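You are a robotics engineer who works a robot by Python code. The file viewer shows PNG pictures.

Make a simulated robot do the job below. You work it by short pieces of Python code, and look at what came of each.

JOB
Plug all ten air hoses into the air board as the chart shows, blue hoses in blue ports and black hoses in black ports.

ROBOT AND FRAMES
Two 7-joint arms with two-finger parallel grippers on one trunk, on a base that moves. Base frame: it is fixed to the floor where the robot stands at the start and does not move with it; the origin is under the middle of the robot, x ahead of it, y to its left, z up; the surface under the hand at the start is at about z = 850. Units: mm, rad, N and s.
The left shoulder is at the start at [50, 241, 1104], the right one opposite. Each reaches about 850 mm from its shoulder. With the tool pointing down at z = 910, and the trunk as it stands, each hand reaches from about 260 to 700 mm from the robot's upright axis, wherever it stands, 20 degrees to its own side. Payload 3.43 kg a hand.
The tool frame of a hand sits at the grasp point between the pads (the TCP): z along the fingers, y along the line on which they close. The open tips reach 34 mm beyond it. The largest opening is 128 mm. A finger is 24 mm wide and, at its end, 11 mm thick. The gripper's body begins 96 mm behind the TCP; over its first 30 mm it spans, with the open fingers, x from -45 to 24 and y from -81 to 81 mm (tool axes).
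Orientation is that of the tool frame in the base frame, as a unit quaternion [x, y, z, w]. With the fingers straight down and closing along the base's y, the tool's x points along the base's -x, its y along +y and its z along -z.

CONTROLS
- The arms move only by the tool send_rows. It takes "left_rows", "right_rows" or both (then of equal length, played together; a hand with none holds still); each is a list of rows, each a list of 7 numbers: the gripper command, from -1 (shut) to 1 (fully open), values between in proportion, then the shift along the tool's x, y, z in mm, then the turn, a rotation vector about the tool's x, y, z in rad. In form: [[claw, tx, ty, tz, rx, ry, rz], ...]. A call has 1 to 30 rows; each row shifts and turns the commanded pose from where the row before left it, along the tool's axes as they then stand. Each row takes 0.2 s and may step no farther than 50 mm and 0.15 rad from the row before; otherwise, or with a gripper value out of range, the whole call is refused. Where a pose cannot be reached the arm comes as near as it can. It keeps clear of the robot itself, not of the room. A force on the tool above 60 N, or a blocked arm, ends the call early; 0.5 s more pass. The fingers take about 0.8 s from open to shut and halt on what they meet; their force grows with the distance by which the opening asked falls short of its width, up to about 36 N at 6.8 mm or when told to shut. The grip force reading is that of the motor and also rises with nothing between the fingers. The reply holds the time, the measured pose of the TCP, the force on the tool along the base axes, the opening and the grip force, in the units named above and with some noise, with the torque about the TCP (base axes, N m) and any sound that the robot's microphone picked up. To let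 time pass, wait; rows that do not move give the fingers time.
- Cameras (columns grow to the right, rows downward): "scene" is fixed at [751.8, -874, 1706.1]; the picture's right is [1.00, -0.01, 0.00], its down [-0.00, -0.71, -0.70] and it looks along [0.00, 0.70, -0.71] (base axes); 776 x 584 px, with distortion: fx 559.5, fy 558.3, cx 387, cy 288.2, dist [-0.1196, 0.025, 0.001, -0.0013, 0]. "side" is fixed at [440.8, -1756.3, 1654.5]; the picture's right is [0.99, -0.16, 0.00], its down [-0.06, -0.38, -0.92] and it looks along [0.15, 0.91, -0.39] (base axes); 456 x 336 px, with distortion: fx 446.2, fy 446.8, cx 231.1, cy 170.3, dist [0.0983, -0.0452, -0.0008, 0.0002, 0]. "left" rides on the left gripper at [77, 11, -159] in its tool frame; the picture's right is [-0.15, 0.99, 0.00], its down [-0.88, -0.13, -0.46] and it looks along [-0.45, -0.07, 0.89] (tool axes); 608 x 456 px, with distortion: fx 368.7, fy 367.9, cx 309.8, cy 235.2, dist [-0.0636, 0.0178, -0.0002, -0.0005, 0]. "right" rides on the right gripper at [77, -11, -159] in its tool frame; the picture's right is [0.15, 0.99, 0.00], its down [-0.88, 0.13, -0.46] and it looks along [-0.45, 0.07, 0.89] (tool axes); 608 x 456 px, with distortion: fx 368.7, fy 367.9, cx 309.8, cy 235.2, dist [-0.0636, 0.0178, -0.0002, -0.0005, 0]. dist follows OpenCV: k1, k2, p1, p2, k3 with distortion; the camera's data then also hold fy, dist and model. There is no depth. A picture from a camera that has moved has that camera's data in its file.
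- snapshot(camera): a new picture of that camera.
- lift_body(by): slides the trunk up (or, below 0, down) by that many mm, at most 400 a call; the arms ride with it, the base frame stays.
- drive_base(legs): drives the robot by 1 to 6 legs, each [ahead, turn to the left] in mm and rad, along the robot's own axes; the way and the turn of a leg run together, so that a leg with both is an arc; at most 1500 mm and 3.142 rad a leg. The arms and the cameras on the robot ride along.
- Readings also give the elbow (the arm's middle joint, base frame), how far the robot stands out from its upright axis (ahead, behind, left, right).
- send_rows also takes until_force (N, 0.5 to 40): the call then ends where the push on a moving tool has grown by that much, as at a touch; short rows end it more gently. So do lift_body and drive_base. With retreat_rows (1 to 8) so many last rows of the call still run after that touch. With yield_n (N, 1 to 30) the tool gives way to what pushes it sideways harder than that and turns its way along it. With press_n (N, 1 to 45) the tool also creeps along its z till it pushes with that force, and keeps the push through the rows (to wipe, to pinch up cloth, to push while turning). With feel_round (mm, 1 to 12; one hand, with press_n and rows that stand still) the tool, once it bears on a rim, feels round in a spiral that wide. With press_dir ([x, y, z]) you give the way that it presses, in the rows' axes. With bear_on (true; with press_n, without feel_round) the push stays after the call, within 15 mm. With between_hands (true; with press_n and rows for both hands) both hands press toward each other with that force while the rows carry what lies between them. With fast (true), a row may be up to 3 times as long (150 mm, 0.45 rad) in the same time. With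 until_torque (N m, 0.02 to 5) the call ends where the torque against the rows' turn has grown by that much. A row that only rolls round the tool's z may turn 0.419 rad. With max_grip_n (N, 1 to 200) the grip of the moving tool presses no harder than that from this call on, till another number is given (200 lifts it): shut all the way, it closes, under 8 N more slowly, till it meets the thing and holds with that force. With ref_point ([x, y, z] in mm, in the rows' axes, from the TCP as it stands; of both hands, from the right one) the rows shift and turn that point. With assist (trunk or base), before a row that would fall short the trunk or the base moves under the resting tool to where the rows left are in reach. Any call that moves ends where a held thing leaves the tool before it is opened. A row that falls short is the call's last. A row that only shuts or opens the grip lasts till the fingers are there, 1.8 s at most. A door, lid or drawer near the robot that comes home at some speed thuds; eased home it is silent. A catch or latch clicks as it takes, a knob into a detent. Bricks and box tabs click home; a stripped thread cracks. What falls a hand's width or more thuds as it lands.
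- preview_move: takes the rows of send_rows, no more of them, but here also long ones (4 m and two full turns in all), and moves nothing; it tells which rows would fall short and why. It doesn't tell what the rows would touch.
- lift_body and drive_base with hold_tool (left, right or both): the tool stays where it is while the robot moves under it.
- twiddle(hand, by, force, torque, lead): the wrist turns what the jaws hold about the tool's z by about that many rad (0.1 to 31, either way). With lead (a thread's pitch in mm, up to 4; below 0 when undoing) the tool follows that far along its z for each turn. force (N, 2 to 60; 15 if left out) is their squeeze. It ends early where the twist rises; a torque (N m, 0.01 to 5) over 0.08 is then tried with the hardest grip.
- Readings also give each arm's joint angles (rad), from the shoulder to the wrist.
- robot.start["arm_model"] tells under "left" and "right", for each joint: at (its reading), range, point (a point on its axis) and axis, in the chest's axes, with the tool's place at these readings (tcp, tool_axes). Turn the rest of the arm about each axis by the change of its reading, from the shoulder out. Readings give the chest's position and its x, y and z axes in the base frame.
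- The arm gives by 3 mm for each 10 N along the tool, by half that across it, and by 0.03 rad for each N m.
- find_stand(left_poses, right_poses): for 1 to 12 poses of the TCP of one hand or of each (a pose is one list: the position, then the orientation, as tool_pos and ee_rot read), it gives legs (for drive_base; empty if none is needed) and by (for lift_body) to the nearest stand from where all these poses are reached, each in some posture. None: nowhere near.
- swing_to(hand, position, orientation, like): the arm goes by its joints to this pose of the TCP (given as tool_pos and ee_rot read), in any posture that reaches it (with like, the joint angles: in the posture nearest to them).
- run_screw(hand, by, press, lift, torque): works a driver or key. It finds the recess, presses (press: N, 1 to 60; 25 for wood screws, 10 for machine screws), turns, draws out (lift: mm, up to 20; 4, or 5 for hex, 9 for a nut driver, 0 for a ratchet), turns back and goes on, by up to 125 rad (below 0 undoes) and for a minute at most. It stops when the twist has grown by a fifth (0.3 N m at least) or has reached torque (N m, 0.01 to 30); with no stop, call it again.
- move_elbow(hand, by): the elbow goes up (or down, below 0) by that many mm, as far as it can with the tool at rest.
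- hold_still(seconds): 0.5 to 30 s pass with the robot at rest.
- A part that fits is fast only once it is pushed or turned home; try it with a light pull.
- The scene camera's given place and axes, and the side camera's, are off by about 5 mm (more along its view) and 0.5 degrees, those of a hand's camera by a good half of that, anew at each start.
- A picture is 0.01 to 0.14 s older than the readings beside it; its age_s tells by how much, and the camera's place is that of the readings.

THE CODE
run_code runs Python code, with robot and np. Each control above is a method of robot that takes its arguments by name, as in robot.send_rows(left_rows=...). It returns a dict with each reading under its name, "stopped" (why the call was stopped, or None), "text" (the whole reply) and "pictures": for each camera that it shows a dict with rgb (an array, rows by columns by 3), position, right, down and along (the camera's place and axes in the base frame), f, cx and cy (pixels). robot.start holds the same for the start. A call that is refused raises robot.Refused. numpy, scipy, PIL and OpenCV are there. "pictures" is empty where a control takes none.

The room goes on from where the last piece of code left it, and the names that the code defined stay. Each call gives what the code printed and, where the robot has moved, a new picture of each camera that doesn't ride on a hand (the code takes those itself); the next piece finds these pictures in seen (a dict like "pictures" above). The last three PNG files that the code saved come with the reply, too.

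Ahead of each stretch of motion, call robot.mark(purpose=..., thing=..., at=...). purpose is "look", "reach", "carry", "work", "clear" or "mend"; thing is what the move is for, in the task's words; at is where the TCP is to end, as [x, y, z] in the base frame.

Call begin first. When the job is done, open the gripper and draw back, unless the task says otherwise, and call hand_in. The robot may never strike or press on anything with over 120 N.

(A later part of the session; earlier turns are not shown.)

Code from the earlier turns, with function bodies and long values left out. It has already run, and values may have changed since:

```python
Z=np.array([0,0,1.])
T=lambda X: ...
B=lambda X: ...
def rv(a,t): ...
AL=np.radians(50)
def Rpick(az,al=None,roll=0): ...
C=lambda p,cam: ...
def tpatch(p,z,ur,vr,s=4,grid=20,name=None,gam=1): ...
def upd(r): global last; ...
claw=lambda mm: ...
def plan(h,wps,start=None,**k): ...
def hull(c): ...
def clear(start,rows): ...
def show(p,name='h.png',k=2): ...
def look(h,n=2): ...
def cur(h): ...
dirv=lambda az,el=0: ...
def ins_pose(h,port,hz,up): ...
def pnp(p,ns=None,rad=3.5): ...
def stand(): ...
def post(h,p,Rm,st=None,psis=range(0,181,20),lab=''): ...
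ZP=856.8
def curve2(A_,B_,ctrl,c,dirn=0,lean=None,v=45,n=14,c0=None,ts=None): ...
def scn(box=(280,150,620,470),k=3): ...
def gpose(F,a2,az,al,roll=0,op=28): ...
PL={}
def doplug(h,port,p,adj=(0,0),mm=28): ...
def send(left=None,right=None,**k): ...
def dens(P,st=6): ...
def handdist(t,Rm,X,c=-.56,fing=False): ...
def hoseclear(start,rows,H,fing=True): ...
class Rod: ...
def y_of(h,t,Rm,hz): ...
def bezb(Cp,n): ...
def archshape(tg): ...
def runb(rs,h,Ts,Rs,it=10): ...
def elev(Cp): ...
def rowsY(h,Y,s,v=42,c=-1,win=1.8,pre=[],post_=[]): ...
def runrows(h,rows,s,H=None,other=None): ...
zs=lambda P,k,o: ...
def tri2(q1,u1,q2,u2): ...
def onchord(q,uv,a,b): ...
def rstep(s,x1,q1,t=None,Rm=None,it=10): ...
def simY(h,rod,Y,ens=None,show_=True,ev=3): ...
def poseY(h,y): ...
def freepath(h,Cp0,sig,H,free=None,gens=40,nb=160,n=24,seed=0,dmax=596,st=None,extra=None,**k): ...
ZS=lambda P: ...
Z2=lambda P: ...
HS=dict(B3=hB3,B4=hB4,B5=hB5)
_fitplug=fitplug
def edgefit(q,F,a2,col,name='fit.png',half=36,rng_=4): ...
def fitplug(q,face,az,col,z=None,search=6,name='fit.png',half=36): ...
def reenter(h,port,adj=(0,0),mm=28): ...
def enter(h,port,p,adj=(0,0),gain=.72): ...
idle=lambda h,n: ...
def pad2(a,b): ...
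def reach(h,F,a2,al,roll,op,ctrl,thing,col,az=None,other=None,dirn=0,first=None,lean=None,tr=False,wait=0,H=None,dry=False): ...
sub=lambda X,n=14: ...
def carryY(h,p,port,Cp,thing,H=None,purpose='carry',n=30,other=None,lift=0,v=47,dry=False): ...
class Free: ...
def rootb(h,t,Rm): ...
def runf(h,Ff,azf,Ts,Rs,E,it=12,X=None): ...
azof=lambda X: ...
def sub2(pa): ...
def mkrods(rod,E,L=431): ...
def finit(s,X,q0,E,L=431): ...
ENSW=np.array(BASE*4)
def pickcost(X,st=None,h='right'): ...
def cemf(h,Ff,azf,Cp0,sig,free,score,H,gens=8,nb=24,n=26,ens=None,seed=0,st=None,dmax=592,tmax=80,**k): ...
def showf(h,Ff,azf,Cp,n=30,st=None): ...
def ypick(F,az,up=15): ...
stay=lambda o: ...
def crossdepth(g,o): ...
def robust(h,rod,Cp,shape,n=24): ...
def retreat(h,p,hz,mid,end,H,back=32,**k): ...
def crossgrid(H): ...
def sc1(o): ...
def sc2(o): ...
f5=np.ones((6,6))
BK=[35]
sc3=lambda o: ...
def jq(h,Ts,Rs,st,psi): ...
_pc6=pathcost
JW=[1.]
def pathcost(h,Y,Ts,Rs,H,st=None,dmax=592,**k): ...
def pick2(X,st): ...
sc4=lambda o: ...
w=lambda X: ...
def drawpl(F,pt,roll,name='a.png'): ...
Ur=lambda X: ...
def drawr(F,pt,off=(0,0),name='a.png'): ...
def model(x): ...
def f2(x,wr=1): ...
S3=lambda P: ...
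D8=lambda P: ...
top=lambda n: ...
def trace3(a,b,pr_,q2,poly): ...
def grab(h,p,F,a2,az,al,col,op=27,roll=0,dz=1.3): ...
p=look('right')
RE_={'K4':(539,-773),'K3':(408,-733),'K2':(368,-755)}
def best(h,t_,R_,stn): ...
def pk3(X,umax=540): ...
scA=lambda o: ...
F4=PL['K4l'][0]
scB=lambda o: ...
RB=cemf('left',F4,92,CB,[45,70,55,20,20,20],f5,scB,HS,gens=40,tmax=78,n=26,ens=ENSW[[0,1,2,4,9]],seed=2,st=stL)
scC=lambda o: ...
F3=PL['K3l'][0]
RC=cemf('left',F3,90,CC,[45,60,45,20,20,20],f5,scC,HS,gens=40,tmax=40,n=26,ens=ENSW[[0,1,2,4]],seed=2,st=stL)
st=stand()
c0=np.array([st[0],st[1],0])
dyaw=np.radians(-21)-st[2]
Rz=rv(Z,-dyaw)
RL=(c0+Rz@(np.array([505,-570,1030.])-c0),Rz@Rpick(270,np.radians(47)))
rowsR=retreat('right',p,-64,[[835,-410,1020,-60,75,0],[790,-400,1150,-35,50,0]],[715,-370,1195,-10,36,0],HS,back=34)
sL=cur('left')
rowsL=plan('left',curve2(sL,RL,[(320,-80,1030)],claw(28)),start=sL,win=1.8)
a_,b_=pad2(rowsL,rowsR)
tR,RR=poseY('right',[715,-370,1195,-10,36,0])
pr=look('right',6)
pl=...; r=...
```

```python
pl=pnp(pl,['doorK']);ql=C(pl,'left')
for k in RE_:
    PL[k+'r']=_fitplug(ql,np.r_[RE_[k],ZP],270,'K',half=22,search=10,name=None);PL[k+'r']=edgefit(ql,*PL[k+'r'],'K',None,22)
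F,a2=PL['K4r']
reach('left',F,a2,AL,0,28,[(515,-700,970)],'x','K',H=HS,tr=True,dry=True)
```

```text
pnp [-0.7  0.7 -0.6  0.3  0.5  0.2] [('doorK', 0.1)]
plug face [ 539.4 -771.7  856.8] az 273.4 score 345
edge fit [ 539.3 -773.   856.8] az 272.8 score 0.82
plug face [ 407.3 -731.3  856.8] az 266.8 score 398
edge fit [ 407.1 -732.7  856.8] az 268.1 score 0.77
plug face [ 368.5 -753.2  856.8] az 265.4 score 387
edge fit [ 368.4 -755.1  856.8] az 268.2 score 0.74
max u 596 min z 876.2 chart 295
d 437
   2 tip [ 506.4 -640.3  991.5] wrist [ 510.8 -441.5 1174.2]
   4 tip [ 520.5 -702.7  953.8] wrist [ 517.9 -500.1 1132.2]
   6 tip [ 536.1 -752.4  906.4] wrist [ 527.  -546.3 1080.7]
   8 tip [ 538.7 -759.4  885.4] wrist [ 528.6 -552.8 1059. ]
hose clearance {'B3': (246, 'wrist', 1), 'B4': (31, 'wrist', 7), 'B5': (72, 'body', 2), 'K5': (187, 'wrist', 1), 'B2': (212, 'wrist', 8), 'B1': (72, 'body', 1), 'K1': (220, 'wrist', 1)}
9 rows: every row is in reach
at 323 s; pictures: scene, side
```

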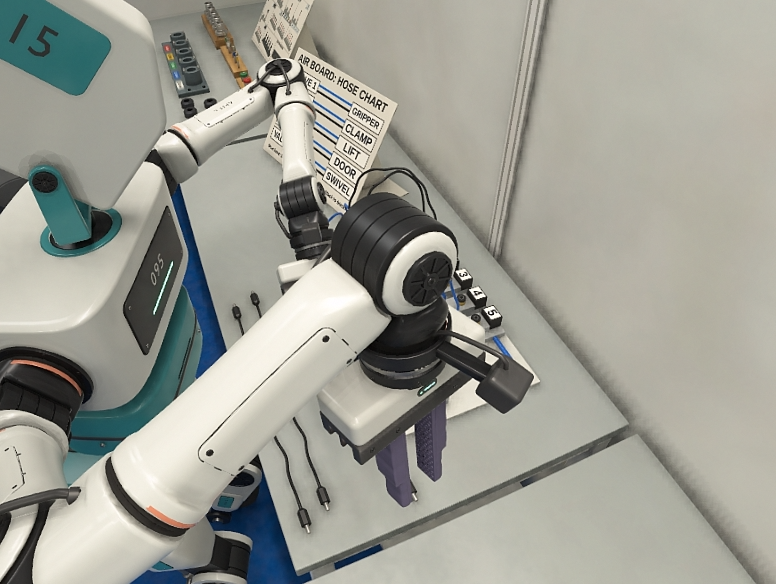

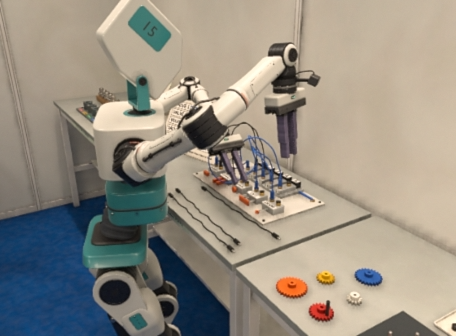

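```python
p,F,a2=reach('left',F,a2,AL,0,28,[(515,-700,970)],'black air hose (swivel)','K',H=HS)
```

```text
max u 596 min z 876.2 chart 295
d 437
hose clearance {'B3': (246, 'wrist', 1), 'B4': (31, 'wrist', 7), 'B5': (72, 'body', 2), 'K5': (187, 'wrist', 1), 'B2': (212, 'wrist', 8), 'B1': (72, 'body', 1), 'K1': (220, 'wrist', 1)}
9 rows: every row is in reach
t 325.2 ['stops so far: 1']
   left [ 536.9 -734.   908.3] F [-0.6  0.1  0. ] open 27.3 q [1.46, 0.34, -1.83, 1.76, -2.25, 0.52, 0.68] elb [ 588.1 -273.2 1140.6]
plug face [ 540.7 -771.9  856.8] az 272.3 score 1020
edge fit [ 540.9 -774.6  856.8] az 272.6 score 0.78
at 325 s; pictures: scene, side, fit.png
```

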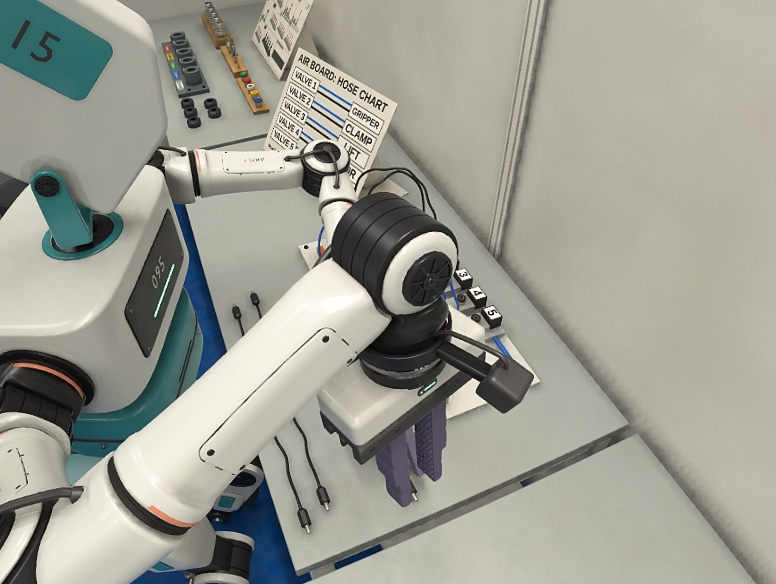

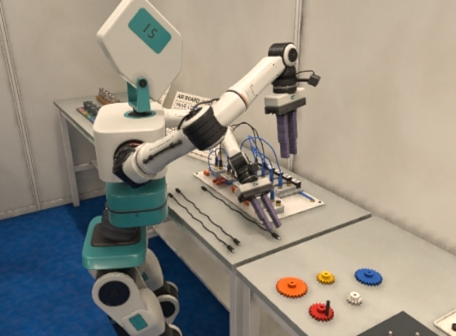

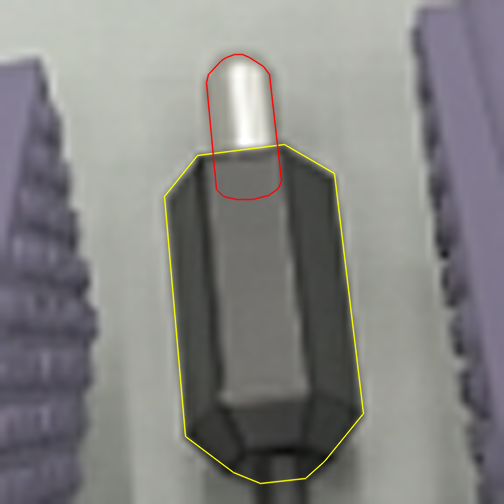

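```python
az=272.5
p=grab('left',p,F,a2,az,AL,'K',28)
s=p['tool'];y0=y_of('left',s[0]+Z*15,s[1],az);print(y0)
Cp=RB[0].copy();Cp[0]=y0;JW[0]=1;BK[0]=35
RB2=cemf('left',F4,92,Cp,[25,35,25,12,12,12],f5,scB,HS,gens=30,tmax=55,n=26,ens=ENSW[[0,1,2,4,9]],seed=4,mg=22)
print(np.round(bezb(RB2[0][None],8)[0]).astype(int).tolist())
carryY('left',p,'swivelK',RB2[0],'x',HS,lift=15,dry=True)
```

```text
max u 599 min z 848.5 chart 313
5 rows: every row is in reach
t 327.2 ['stops so far: 1']
   left [ 539.7 -741.2  880.7] F [0.  2.8 4.4] open 14.4 q [1.4, 0.31, -1.83, 1.68, -2.29, 0.47, 0.65] elb [ 585.1 -277.5 1119.5]
corner [ 540.2 -760.   850.3] flat False hgt seen 6.5
held: hgt 6.7 slide 1.2 edge 10.6
[ 541.2 -787.8  872.3  272.2   -0.6   -0.1]
gens 26 cost 20 {'rows': 14.2, 'free': 5.4}
[[541, -788, 872, 272, -1, 0], [622, -812, 967, 258, 22, 60], [610, -392, 967, 254, 60, 38], [554, -331, 992, 300, 102, -2], [531, -510, 962, 268, 96, 59], [653, -422, 914, 208, 90, 0]]
loose plug [(443, -118, 110), (487, -86, 103), (455, -78, 124), (492, -65, 112), (541, -126, 69), (472, -105, 124), (514, -77, 94), (490, -66, 118), (494, -67, 108), (492, -134, 80)] pick [81, 115, 232, 229, 84, 216, 121, 246, 190, 59]
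hose [[653, -409, 968], [642, -376, 985], [625, -341, 978], [608, -313, 956], [591, -292, 930], [574, -273, 902], [558, -249, 876], [542, -221, 859], [525, -186, 851], [513, -148, 851], [499, -109, 856]]
[[541, -788, 872, 272, -1, 0], [578, -748, 919, 266, 16, 26], [593, -648, 947, 264, 35, 34], [591, -545, 962, 267, 54, 33], [581, -470, 969, 270, 72, 30], [573, -437, 969, 270, 85, 28], [574, -436, 959, 261, 92, 27], [597, -445, 941, 240, 93, 22], [653, -422, 914, 208, 90, 0]]
rows 25
max u 664 min z 856.9 chart 253
hose clearance {'B3': (123, 'f1', 24), 'B4': (7, 'body', 23), 'B5': (20, 'low', 25), 'K5': (82, 'f1', 24), 'B2': (73, 'f1', 25), 'B1': (19, 'f1', 25), 'K1': (150, 'f1', 25)}
25 rows: every row is in reach
at 327 s; pictures: scene, side, fit.png
```

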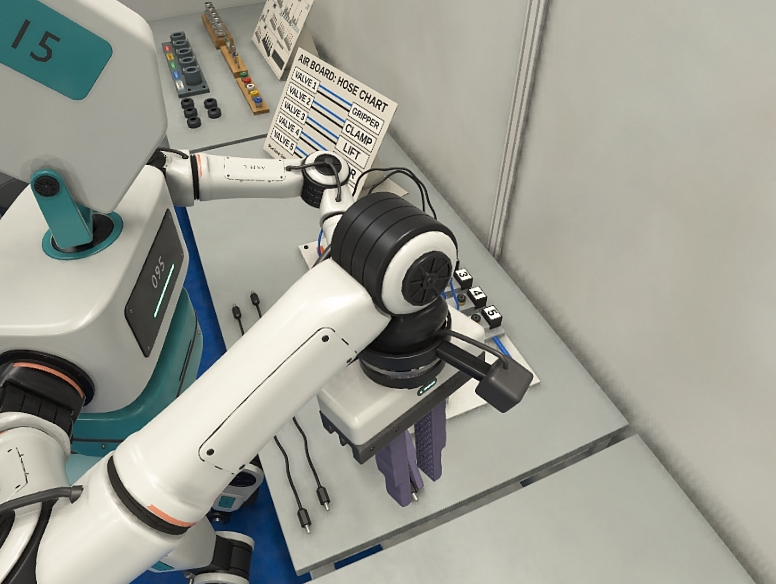

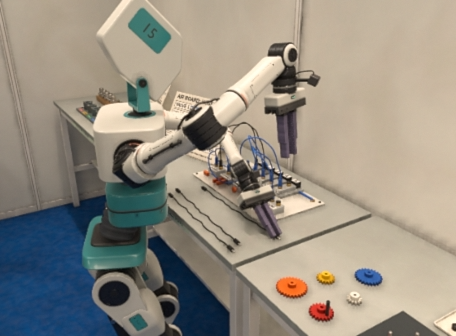

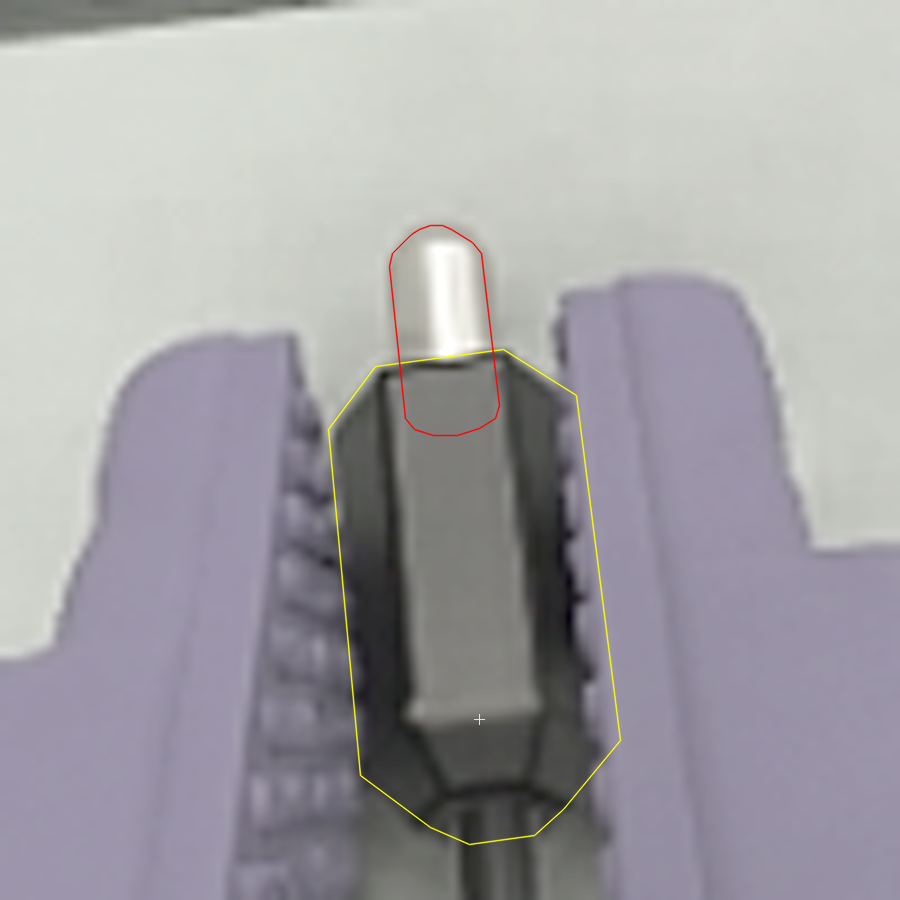

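```python
p=carryY('left',p,'swivelK',RB2[0],'black air hose (swivel)',HS,lift=15)
q=scn(box=(190,130,530,430),k=3)
```

```text
rows 25
max u 664 min z 856.9 chart 253
hose clearance {'B3': (123, 'f1', 24), 'B4': (7, 'body', 23), 'B5': (20, 'low', 25), 'K5': (82, 'f1', 24), 'B2': (73, 'f1', 25), 'B1': (19, 'f1', 25), 'K1': (150, 'f1', 25)}
25 rows: every row is in reach
t 332.5 ['stops so far: 1']
   left [ 630.9 -435.9  958. ] F [-0.1  0.4 -0.3] open 14.4 q [2.06, 0.3, -2.21, 2.05, -1.76, 1.53, -0.58] elb [ 564.5 -266.7 1307.2]
pnp [-0.5 -0.4 -0.3  0.2  0.1 -0.3] [('swivelK', 0.0), ('liftK', 0.1)]
port seen-model [-0. -0.  0.] score 20 tip-port(model) [-1.7 -1.1  9.4] axis [   0.1    1.  -100. ]
at 333 s; pictures: scene, side, h.png, s.png
```

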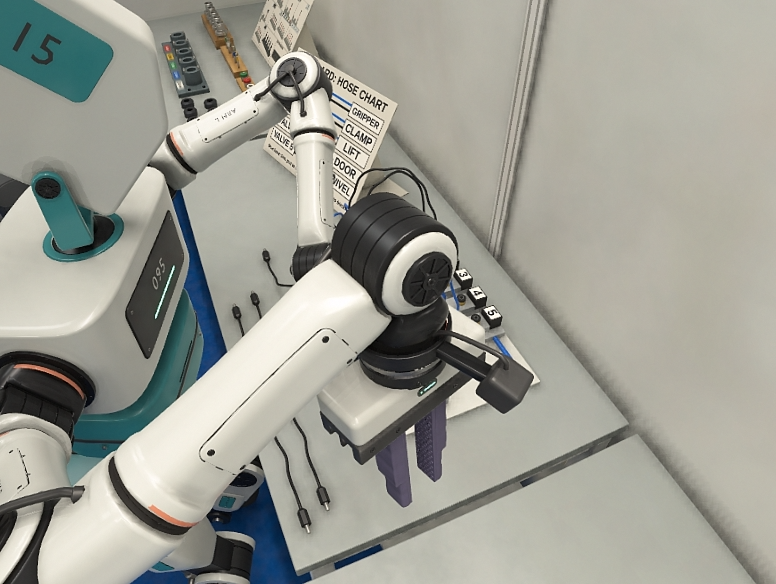

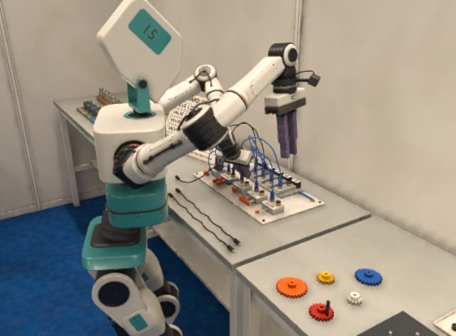

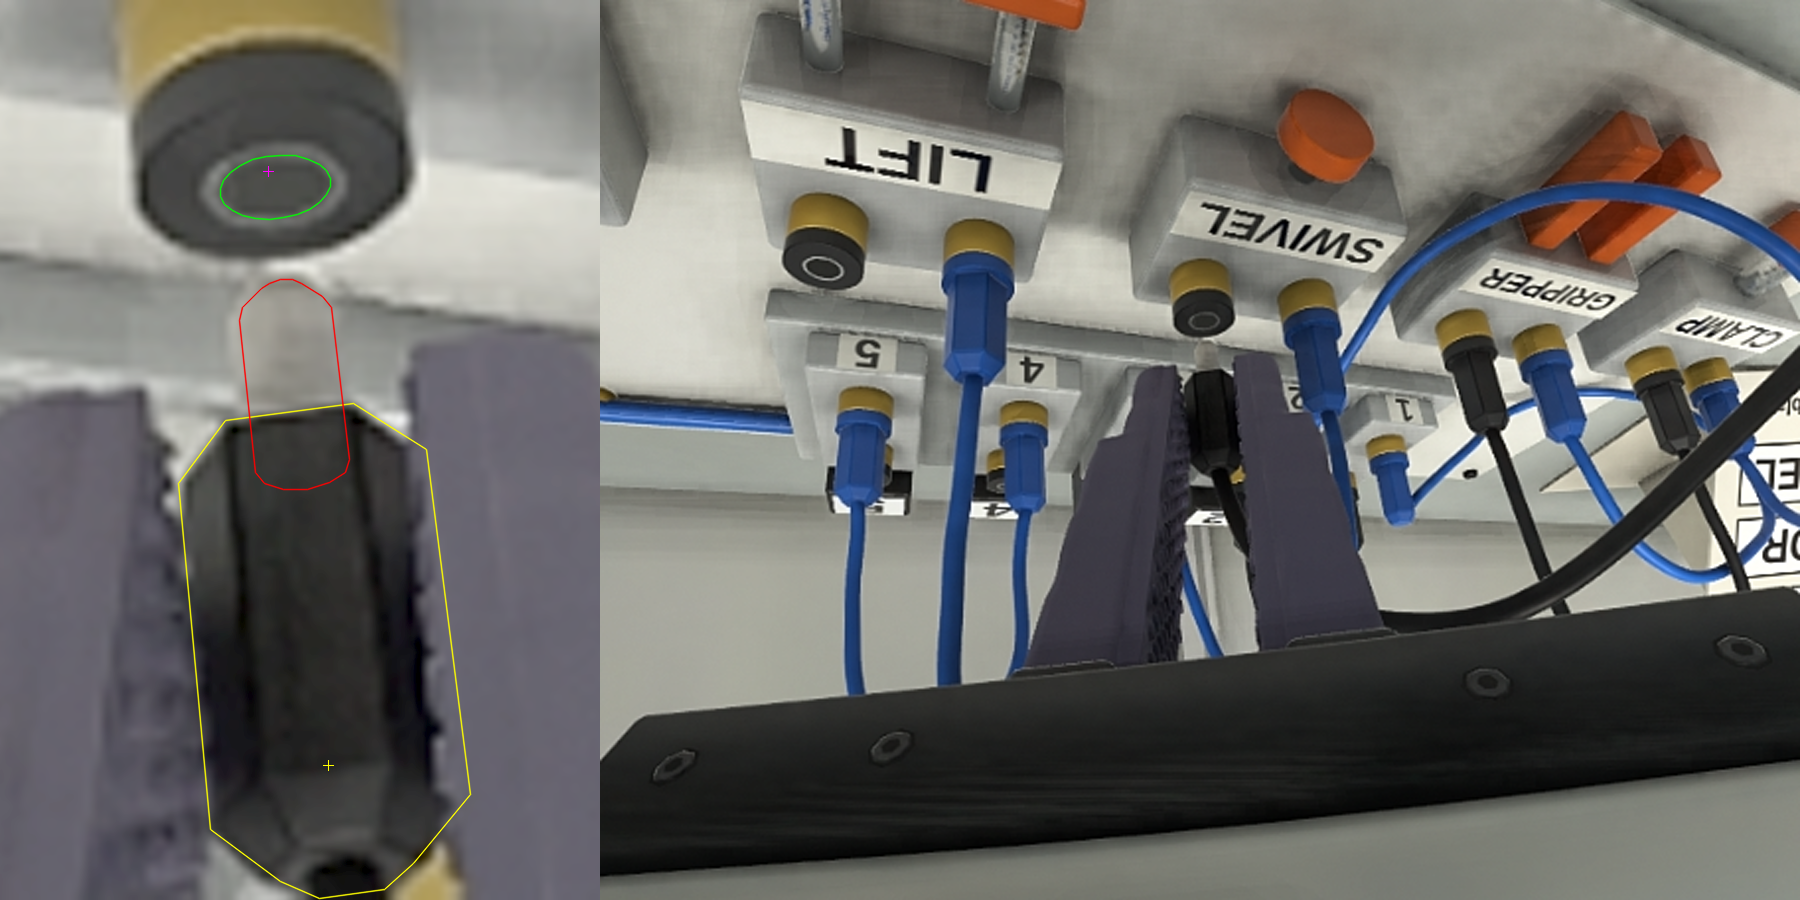

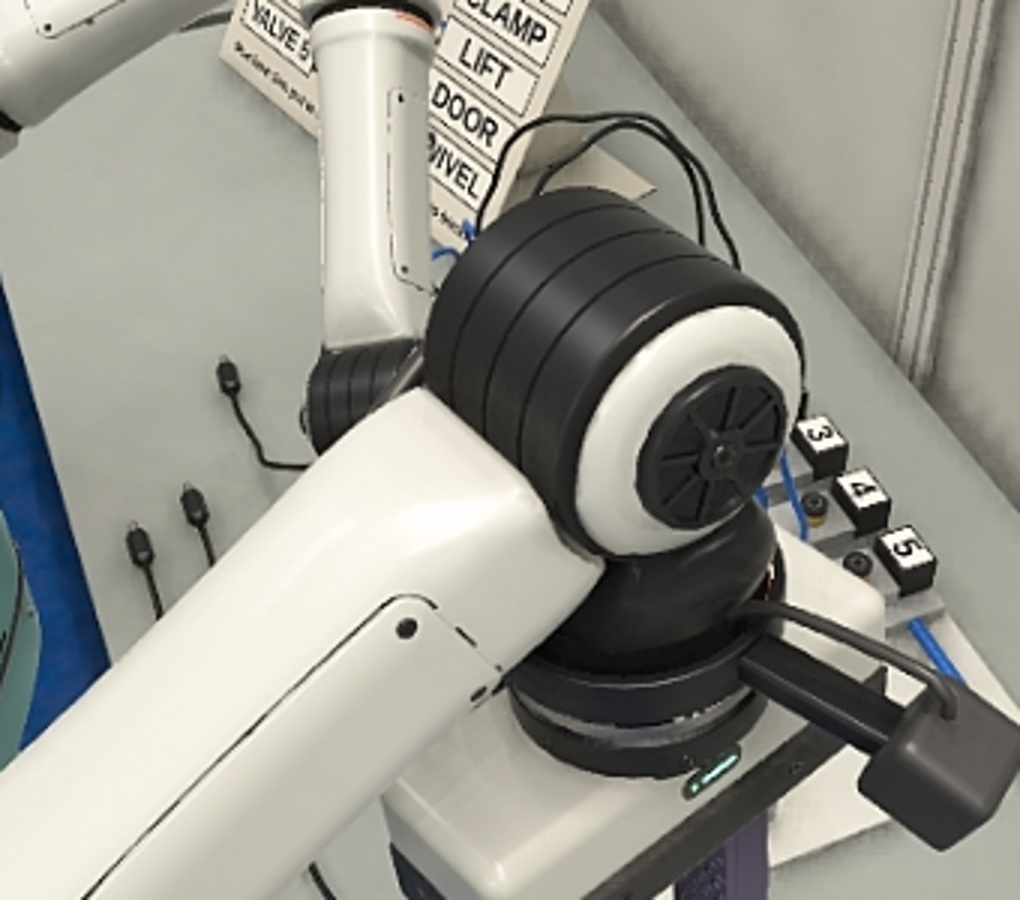

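```python
ok=doplug('left','swivelK',p,adj=(-.2,.35),mm=27);print(ok)
p=look('left');show(p)
```

```text
t 334.3 ['stops so far: 1']
   left [ 632.3 -433.   939.4] F [ 2.6 -0.8  3.4] open 14.4 q [2.02, 0.29, -2.23, 2.05, -1.8, 1.52, -0.55] elb [ 565.4 -273.2 1295.7]
tip-port [ 1.5  1.2 -7.8]
t 335.9 ['heard: snap', 'stops so far: 1']
   left [ 631.1 -433.8  933.6] F [-0.1 -1.7 21.4] open 14.4 q [2.0, 0.27, -2.25, 2.04, -1.83, 1.52, -0.52] elb [ 571.6 -278.4 1289.9]
tip-port [  0.9   0.9 -13.4] heard snap
pnp [-0.3 -0.  -0.5  0.1  0.1 -0.1] [('liftK', 0.0)]
face-port [ 0.4  0.3 -0.7]
t 336.6 ['stops so far: 1']
   left [ 633.6 -432.8  933.9] F [ 6.3 -3.6 -7.7] open 14.4 q [2.02, 0.29, -2.25, 2.05, -1.81, 1.5, -0.54] elb [ 565.4 -274.9 1296.8]
pull -7.7 tip-port [  1.5   1.  -14. ]
t 338.2 ['stops so far: 1']
   left [ 633.7 -432.5  934. ] F [0.9 0.5 0.2] open 27.4 q [2.02, 0.29, -2.25, 2.05, -1.82, 1.49, -0.54] elb [ 564.9 -270.8 1295.5]
True
at 338 s; pictures: scene, side, h.png
```

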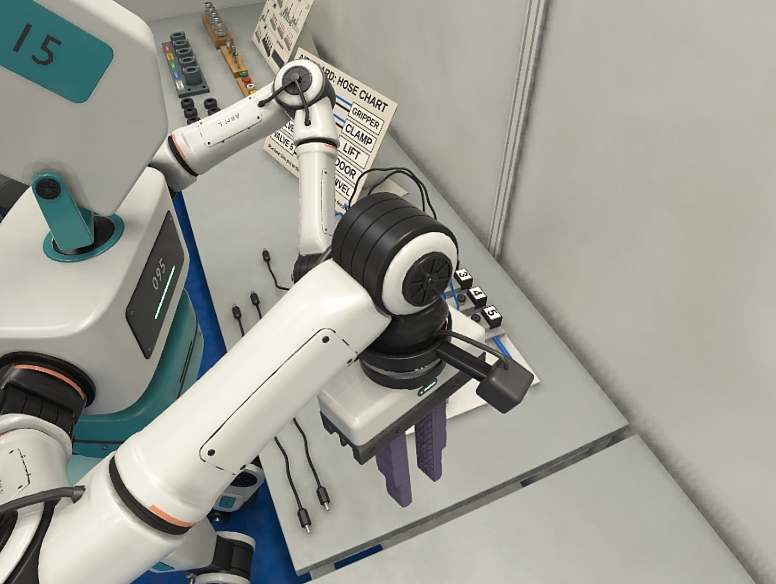

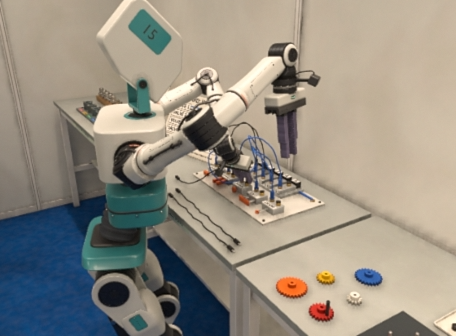

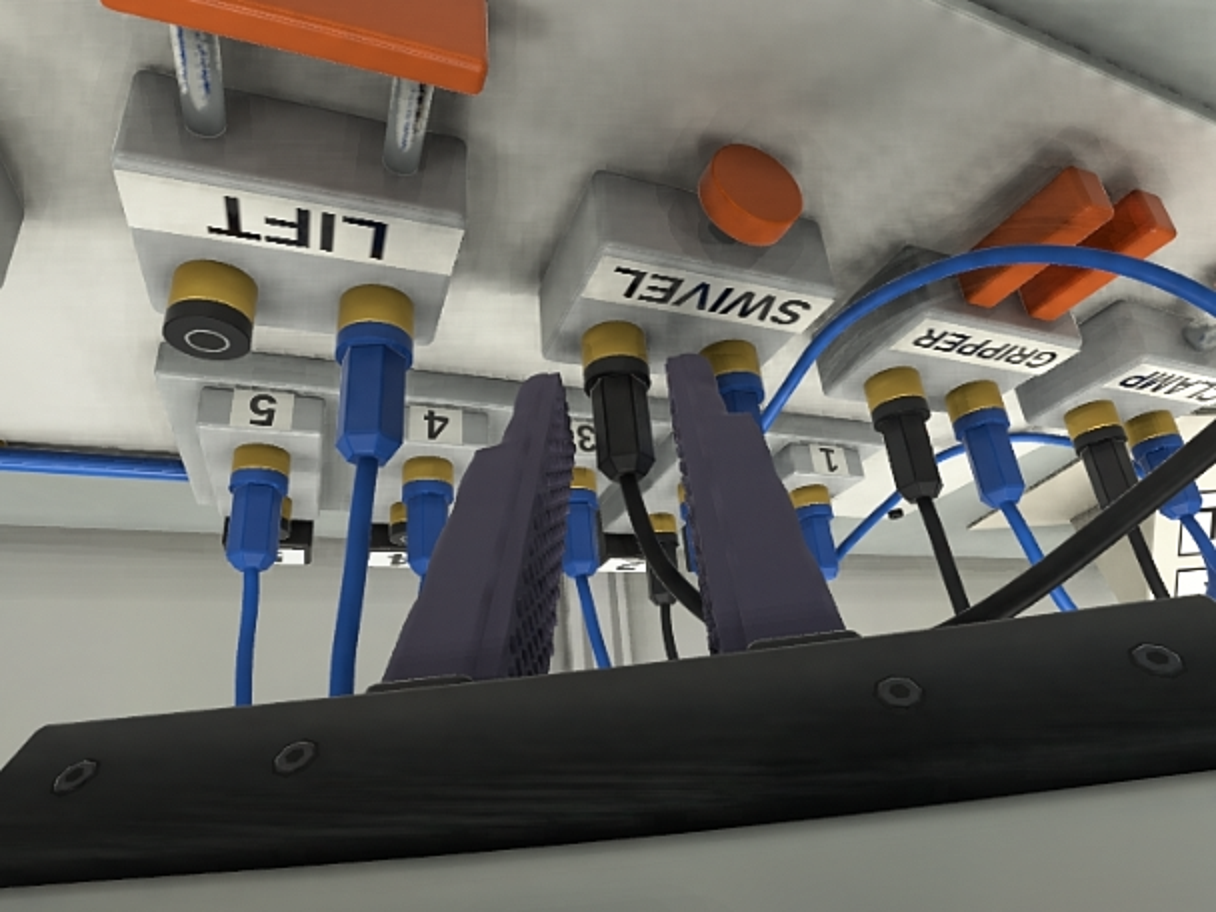

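```python
K4p=np.array([top('swivelK'),[653,-409,968],[640,-376,985],[615,-341,978],[590,-313,956],[565,-292,930],[535,-273,895],[500,-245,860],[485,-200,852],[483,-150,856]])
H2=dict(HS,K4=dens(K4p))
s=p['tool'];A_=(s[0]-s[1][:,2]*42+Z*4-dirv(28)*10,s[1]);F,a2=PL['K3r']
reach('left',F,a2,AL,0,28,[(530,-510,975),(420,-660,985)],'x','K',az=267,first=A_,H=H2,tr=True,dry=True)
```

```text
max u 666 min z 876.2 chart 257
d 348
   2 tip [ 631.5 -433.2  930.2] wrist [ 477.2 -512.8 1136.9]
   4 tip [ 591.7 -463.3  952.5] wrist [ 445.6 -512.1 1174.3]
   6 tip [ 551.2 -503.8  961.8] wrist [ 421.3 -505.1 1198.5]
   8 tip [ 511.7 -549.2  966.2] wrist [ 402.9 -502.9 1208.9]
   10 tip [ 474.6 -597.4  964.1] wrist [ 391.8 -504.1 1203.6]
   12 tip [ 444.1 -642.7  954.4] wrist [ 389.8 -507.2 1181.5]
   14 tip [ 421.5 -683.1  935.8] wrist [ 397.7 -510.5 1142. ]
   16 tip [ 408.9 -714.4  905.9] wrist [ 414.8 -512.3 1084.9]
   18 tip [ 407.6 -719.1  885.4] wrist [ 418.4 -512.5 1059. ]
hose clearance {'B3': (114, 'f1', 1), 'B4': (22, 'body', 1), 'B5': (27, 'low', 1), 'K5': (76, 'f1', 1), 'B2': (57, 'f1', 1), 'B1': (16, 'f1', 1), 'K1': (155, 'f1', 1), 'K4': (11, 'f2', 1)}
19 rows: every row is in reach
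at 338 s; pictures: scene, side
```

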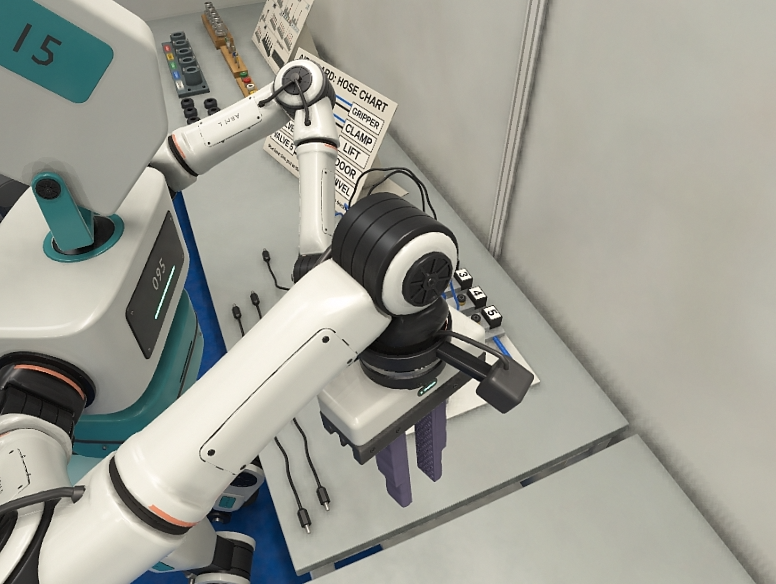

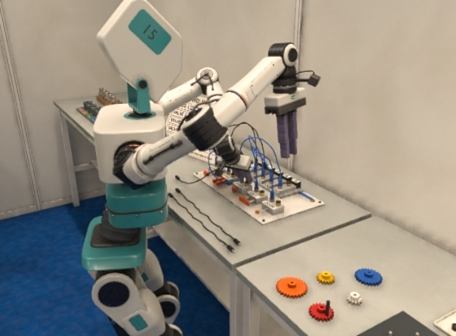

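```python
p,F,a2=reach('left',F,a2,AL,0,28,[(555,-505,965),(445,-670,975)],'black air hose (lift)','K',az=267,first=A_,H=H2)
q=scn(box=(190,130,530,430),k=3)
```

```text
max u 666 min z 876.2 chart 257
d 348
hose clearance {'B3': (114, 'f1', 1), 'B4': (22, 'body', 1), 'B5': (27, 'low', 1), 'K5': (76, 'f1', 1), 'B2': (57, 'f1', 1), 'B1': (16, 'f1', 1), 'K1': (155, 'f1', 1), 'K4': (11, 'f2', 1)}
19 rows: every row is in reach
t 342.2 ['stops so far: 1']
   left [ 409.7 -692.9  908.1] F [-0.6  0.2  0. ] open 27.4 q [1.36, 0.34, -1.79, 2.12, -2.54, 0.78, 0.92] elb [ 585.2 -267.6 1111.1]
plug face [ 408.5 -730.4  856.8] az 269.2 score 968
edge fit [ 408.4 -733.6  856.8] az 268.8 score 0.79
at 342 s; pictures: scene, side, fit.png, s.png
```

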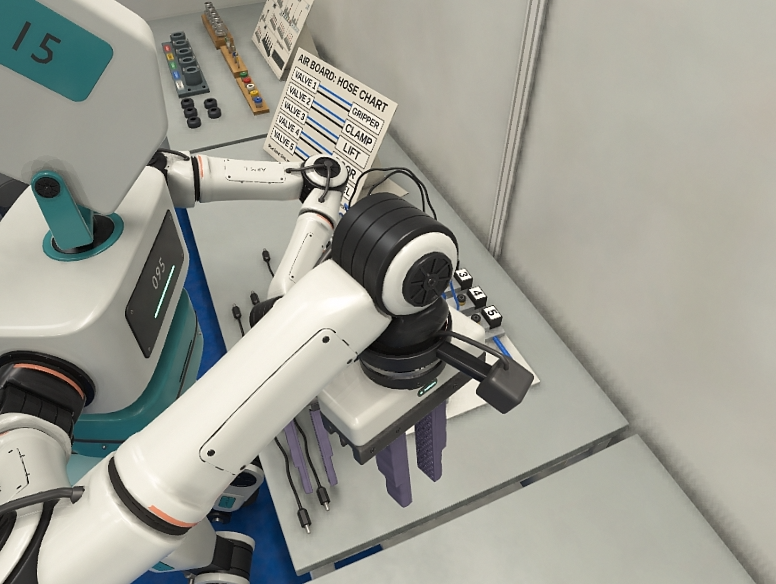

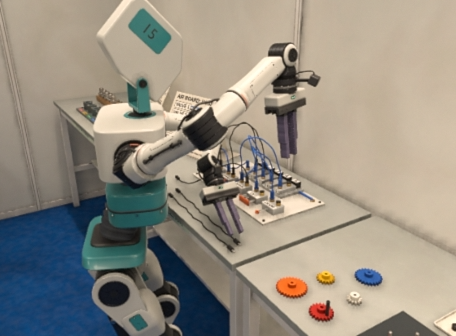

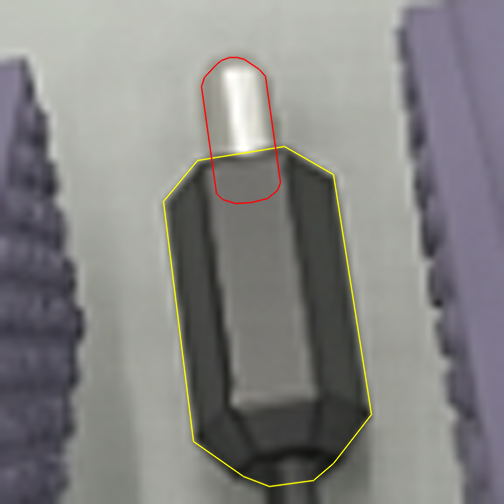

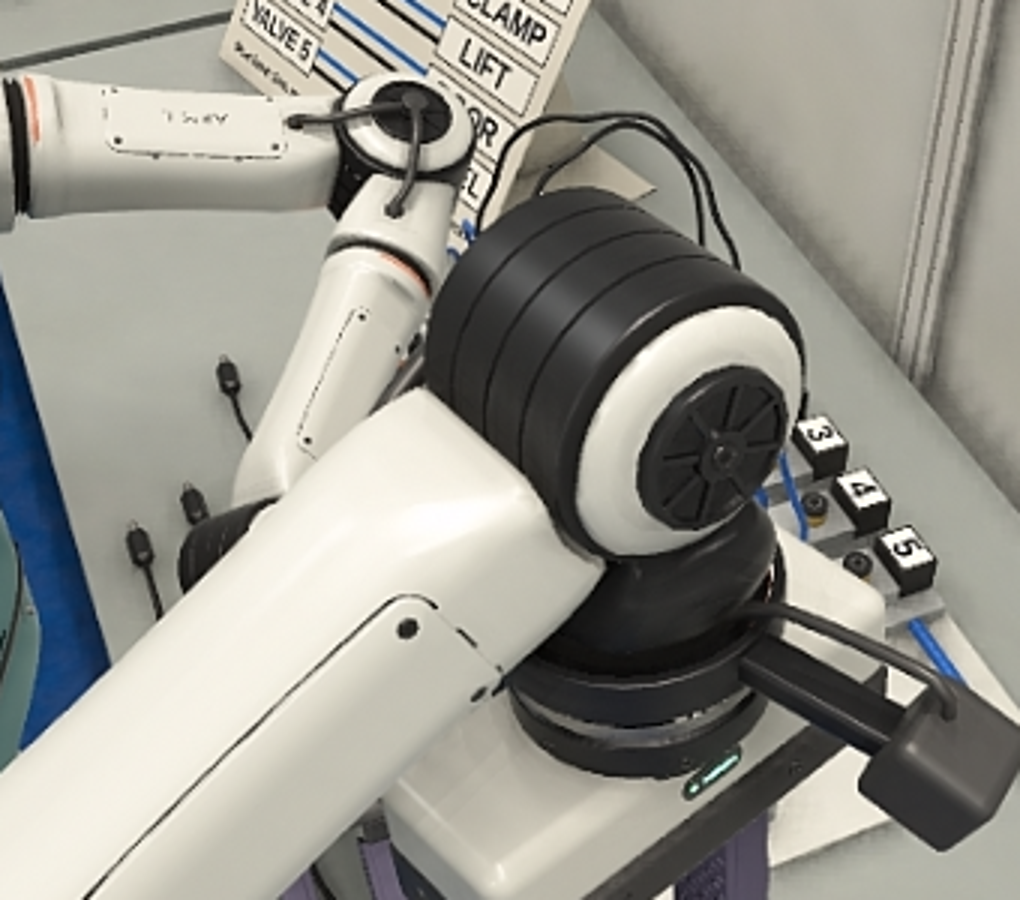

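```python
az=268
p=grab('left',p,F,a2,az,AL,'K',28)
s=p['tool'];y0=y_of('left',s[0]+Z*15,s[1],az);print(y0)
def pathcost(h,Y,Ts,Rs,H,st=None,dmax=592,**k):
    c=_pc6(h,Y,Ts,Rs,H,st,dmax,**k);st=st or stand();rl=lambda x:np.maximum(x,0)
    Wr=(Ts-236*Rs[...,2]-[st[0],st[1],st[3]])@rv(Z,st[2]);lat=Wr[...,1]*(1 if h=='left' else -1)
    c['chest']=rl(np.minimum(np.where(lat<150,np.minimum(290,220+(150-lat)*.6),0),np.minimum(Wr[:,:1,0],Wr[:,-1:,0]))-Wr[...,0]).max(1)*1.5
    if JW[0]:
        q,_=jq(h,Ts[:,::2],Rs[:,::2],st,105);q5=np.where(q[...,4]>1.2,q[...,4]-2*np.pi,q[...,4])
        c['q5']=(rl(np.minimum(-2.6,np.minimum(q5[:,:1],q5[:,-1:]))-q5).max(1)*60+rl(.25-q[...,5]).max(1)*100)*JW[0]
    return c
Cp=RC[0].copy();Cp[0]=y0;Cp[-1,3]=208
RC2=cemf('left',F3,90,Cp,[35,45,30,15,15,15],f5,scC,H2,gens=40,tmax=60,n=26,ens=ENSW[[0,1,2,4,9]],seed=4,mg=22)
print(np.round(bezb(RC2[0][None],8)[0]).astype(int).tolist())
carryY('left',p,'liftK',RC2[0],'x',H2,lift=15,dry=True)
```

```text
max u 478 min z 848.5 chart 347
5 rows: every row is in reach
t 343.8 ['stops so far: 1']
   left [ 409.2 -701.   881.2] F [-1.3  0.5  3.1] open 14.6 q [1.28, 0.31, -1.81, 2.06, -2.66, 0.78, 0.95] elb [ 573.7 -275.1 1083.6]
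corner [ 408.5 -719.6  850.5] flat False hgt seen 6.3
held: hgt 6.6 slide 0.1 edge 9.9
[ 407.6 -746.3  872.2  268.2   -0.2    0.1]
gens 30 cost 15 {'rows': 13.5, 'free': 1.7}
[[408, -746, 872, 268, 0, 0], [594, -735, 1007, 291, 28, 34], [519, -576, 944, 281, 98, 63], [430, -576, 1073, 303, 18, -29], [432, -553, 928, 293, 95, 91], [652, -526, 914, 208, 90, 0]]
loose plug [(390, -234, 123), (416, -213, 118), (426, -198, 122), (452, -183, 118), (448, -232, 97), (421, -224, 113), (436, -205, 110), (433, -201, 118), (447, -186, 117), (404, -235, 114)] pick [3, 15, 38, 50, 0, 3, 13, 29, 43, 1]
hose [[646, -513, 967], [623, -485, 982], [596, -457, 975], [572, -433, 955], [551, -412, 928], [531, -391, 902], [511, -367, 878], [491, -338, 860], [472, -305, 853], [460, -270, 852], [444, -235, 856]]
[[408, -746, 872, 268, 0, 0], [488, -722, 932, 278, 21, 19], [513, -679, 963, 284, 40, 29], [507, -636, 980, 288, 52, 31], [490, -601, 988, 289, 58, 30], [480, -576, 984, 286, 64, 31], [494, -558, 965, 274, 73, 34], [546, -542, 936, 250, 84, 31], [652, -526, 914, 208, 90, 0]]
rows 24
max u 663 min z 856.9 chart 321
hose clearance {'B3': (227, 'f1', 24), 'B4': (10, 'low', 24), 'B5': (18, 'f1', 23), 'K5': (186, 'f1', 23), 'B2': (164, 'f1', 24), 'B1': (80, 'f2', 24), 'K1': (214, 'f1', 24), 'K4': (85, 'f1', 23)}
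24 rows: every row is in reach
at 344 s; pictures: scene, side, fit.png
```

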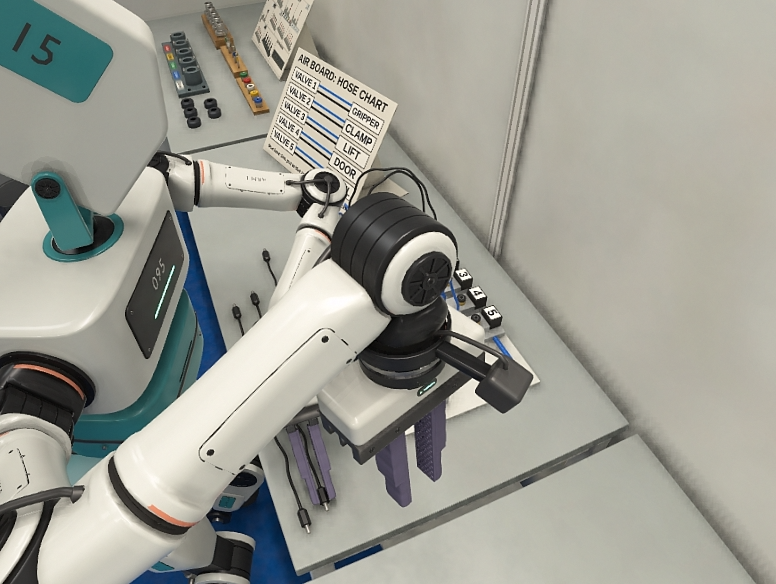

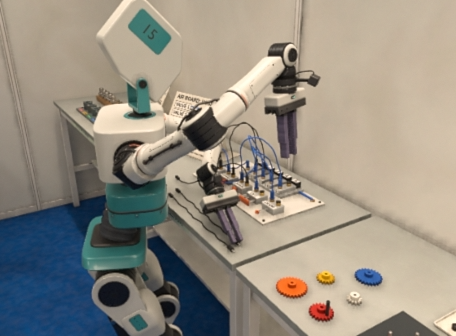

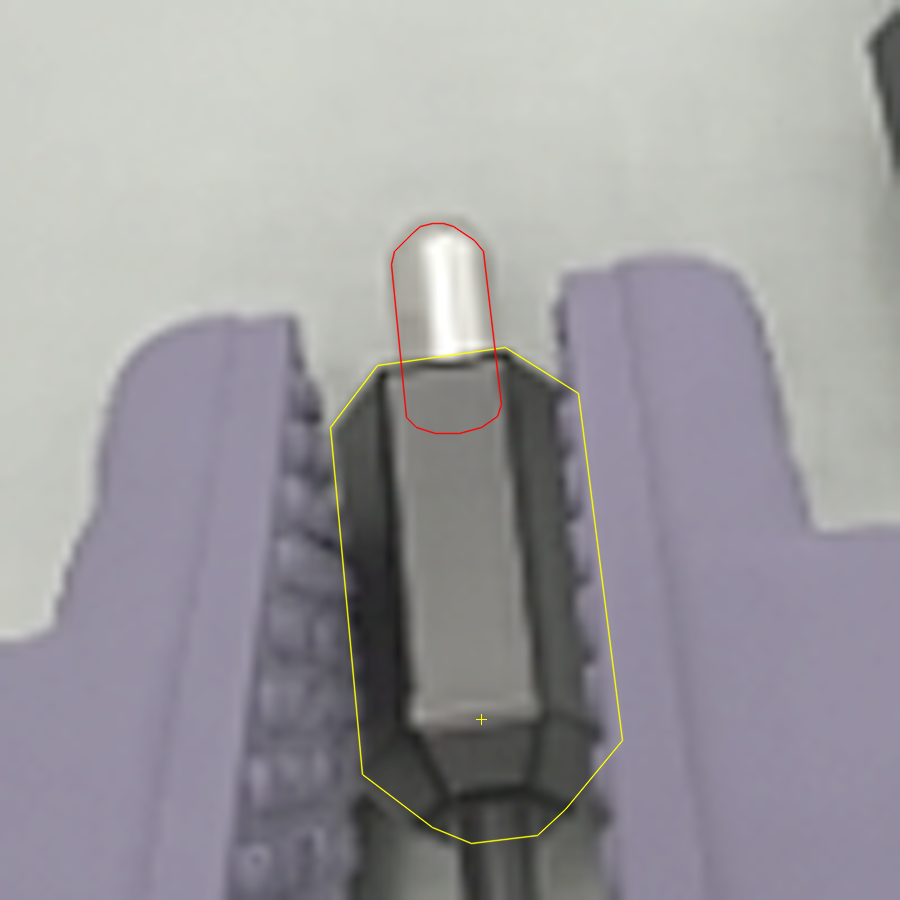

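```python
p=carryY('left',p,'liftK',RC2[0],'black air hose (lift)',H2,lift=15)
q=scn(box=(190,130,530,430),k=3);tpatch(q,856,(320,620),(-380,-60),s=3,grid=40,name='a.png')
```

```text
rows 24
max u 663 min z 856.9 chart 321
hose clearance {'B3': (227, 'f1', 24), 'B4': (10, 'low', 24), 'B5': (18, 'f1', 23), 'K5': (186, 'f1', 23), 'B2': (164, 'f1', 24), 'B1': (80, 'f2', 24), 'K1': (214, 'f1', 24), 'K4': (85, 'f1', 23)}
24 rows: every row is in reach
t 348.9 ['stops so far: 1']
   left [ 632.4 -539.8  955. ] F [ 0.9 -0.3 -0.2] open 14.6 q [1.97, 0.03, -2.12, 1.68, -1.67, 1.55, -0.68] elb [ 547.6 -349.7 1285.1]
pnp [-0.4  0.5  0.3  0.2  0.  -0.1] [('liftK', 0.1), ('doorK', 0.0)]
port seen-model [-0. -0.  0.] score 27 tip-port(model) [ 1.2 -1.4  8.9] axis [   0.4   -0.1 -100. ]
at 349 s; pictures: scene, side, h.png, s.png, a.png
```

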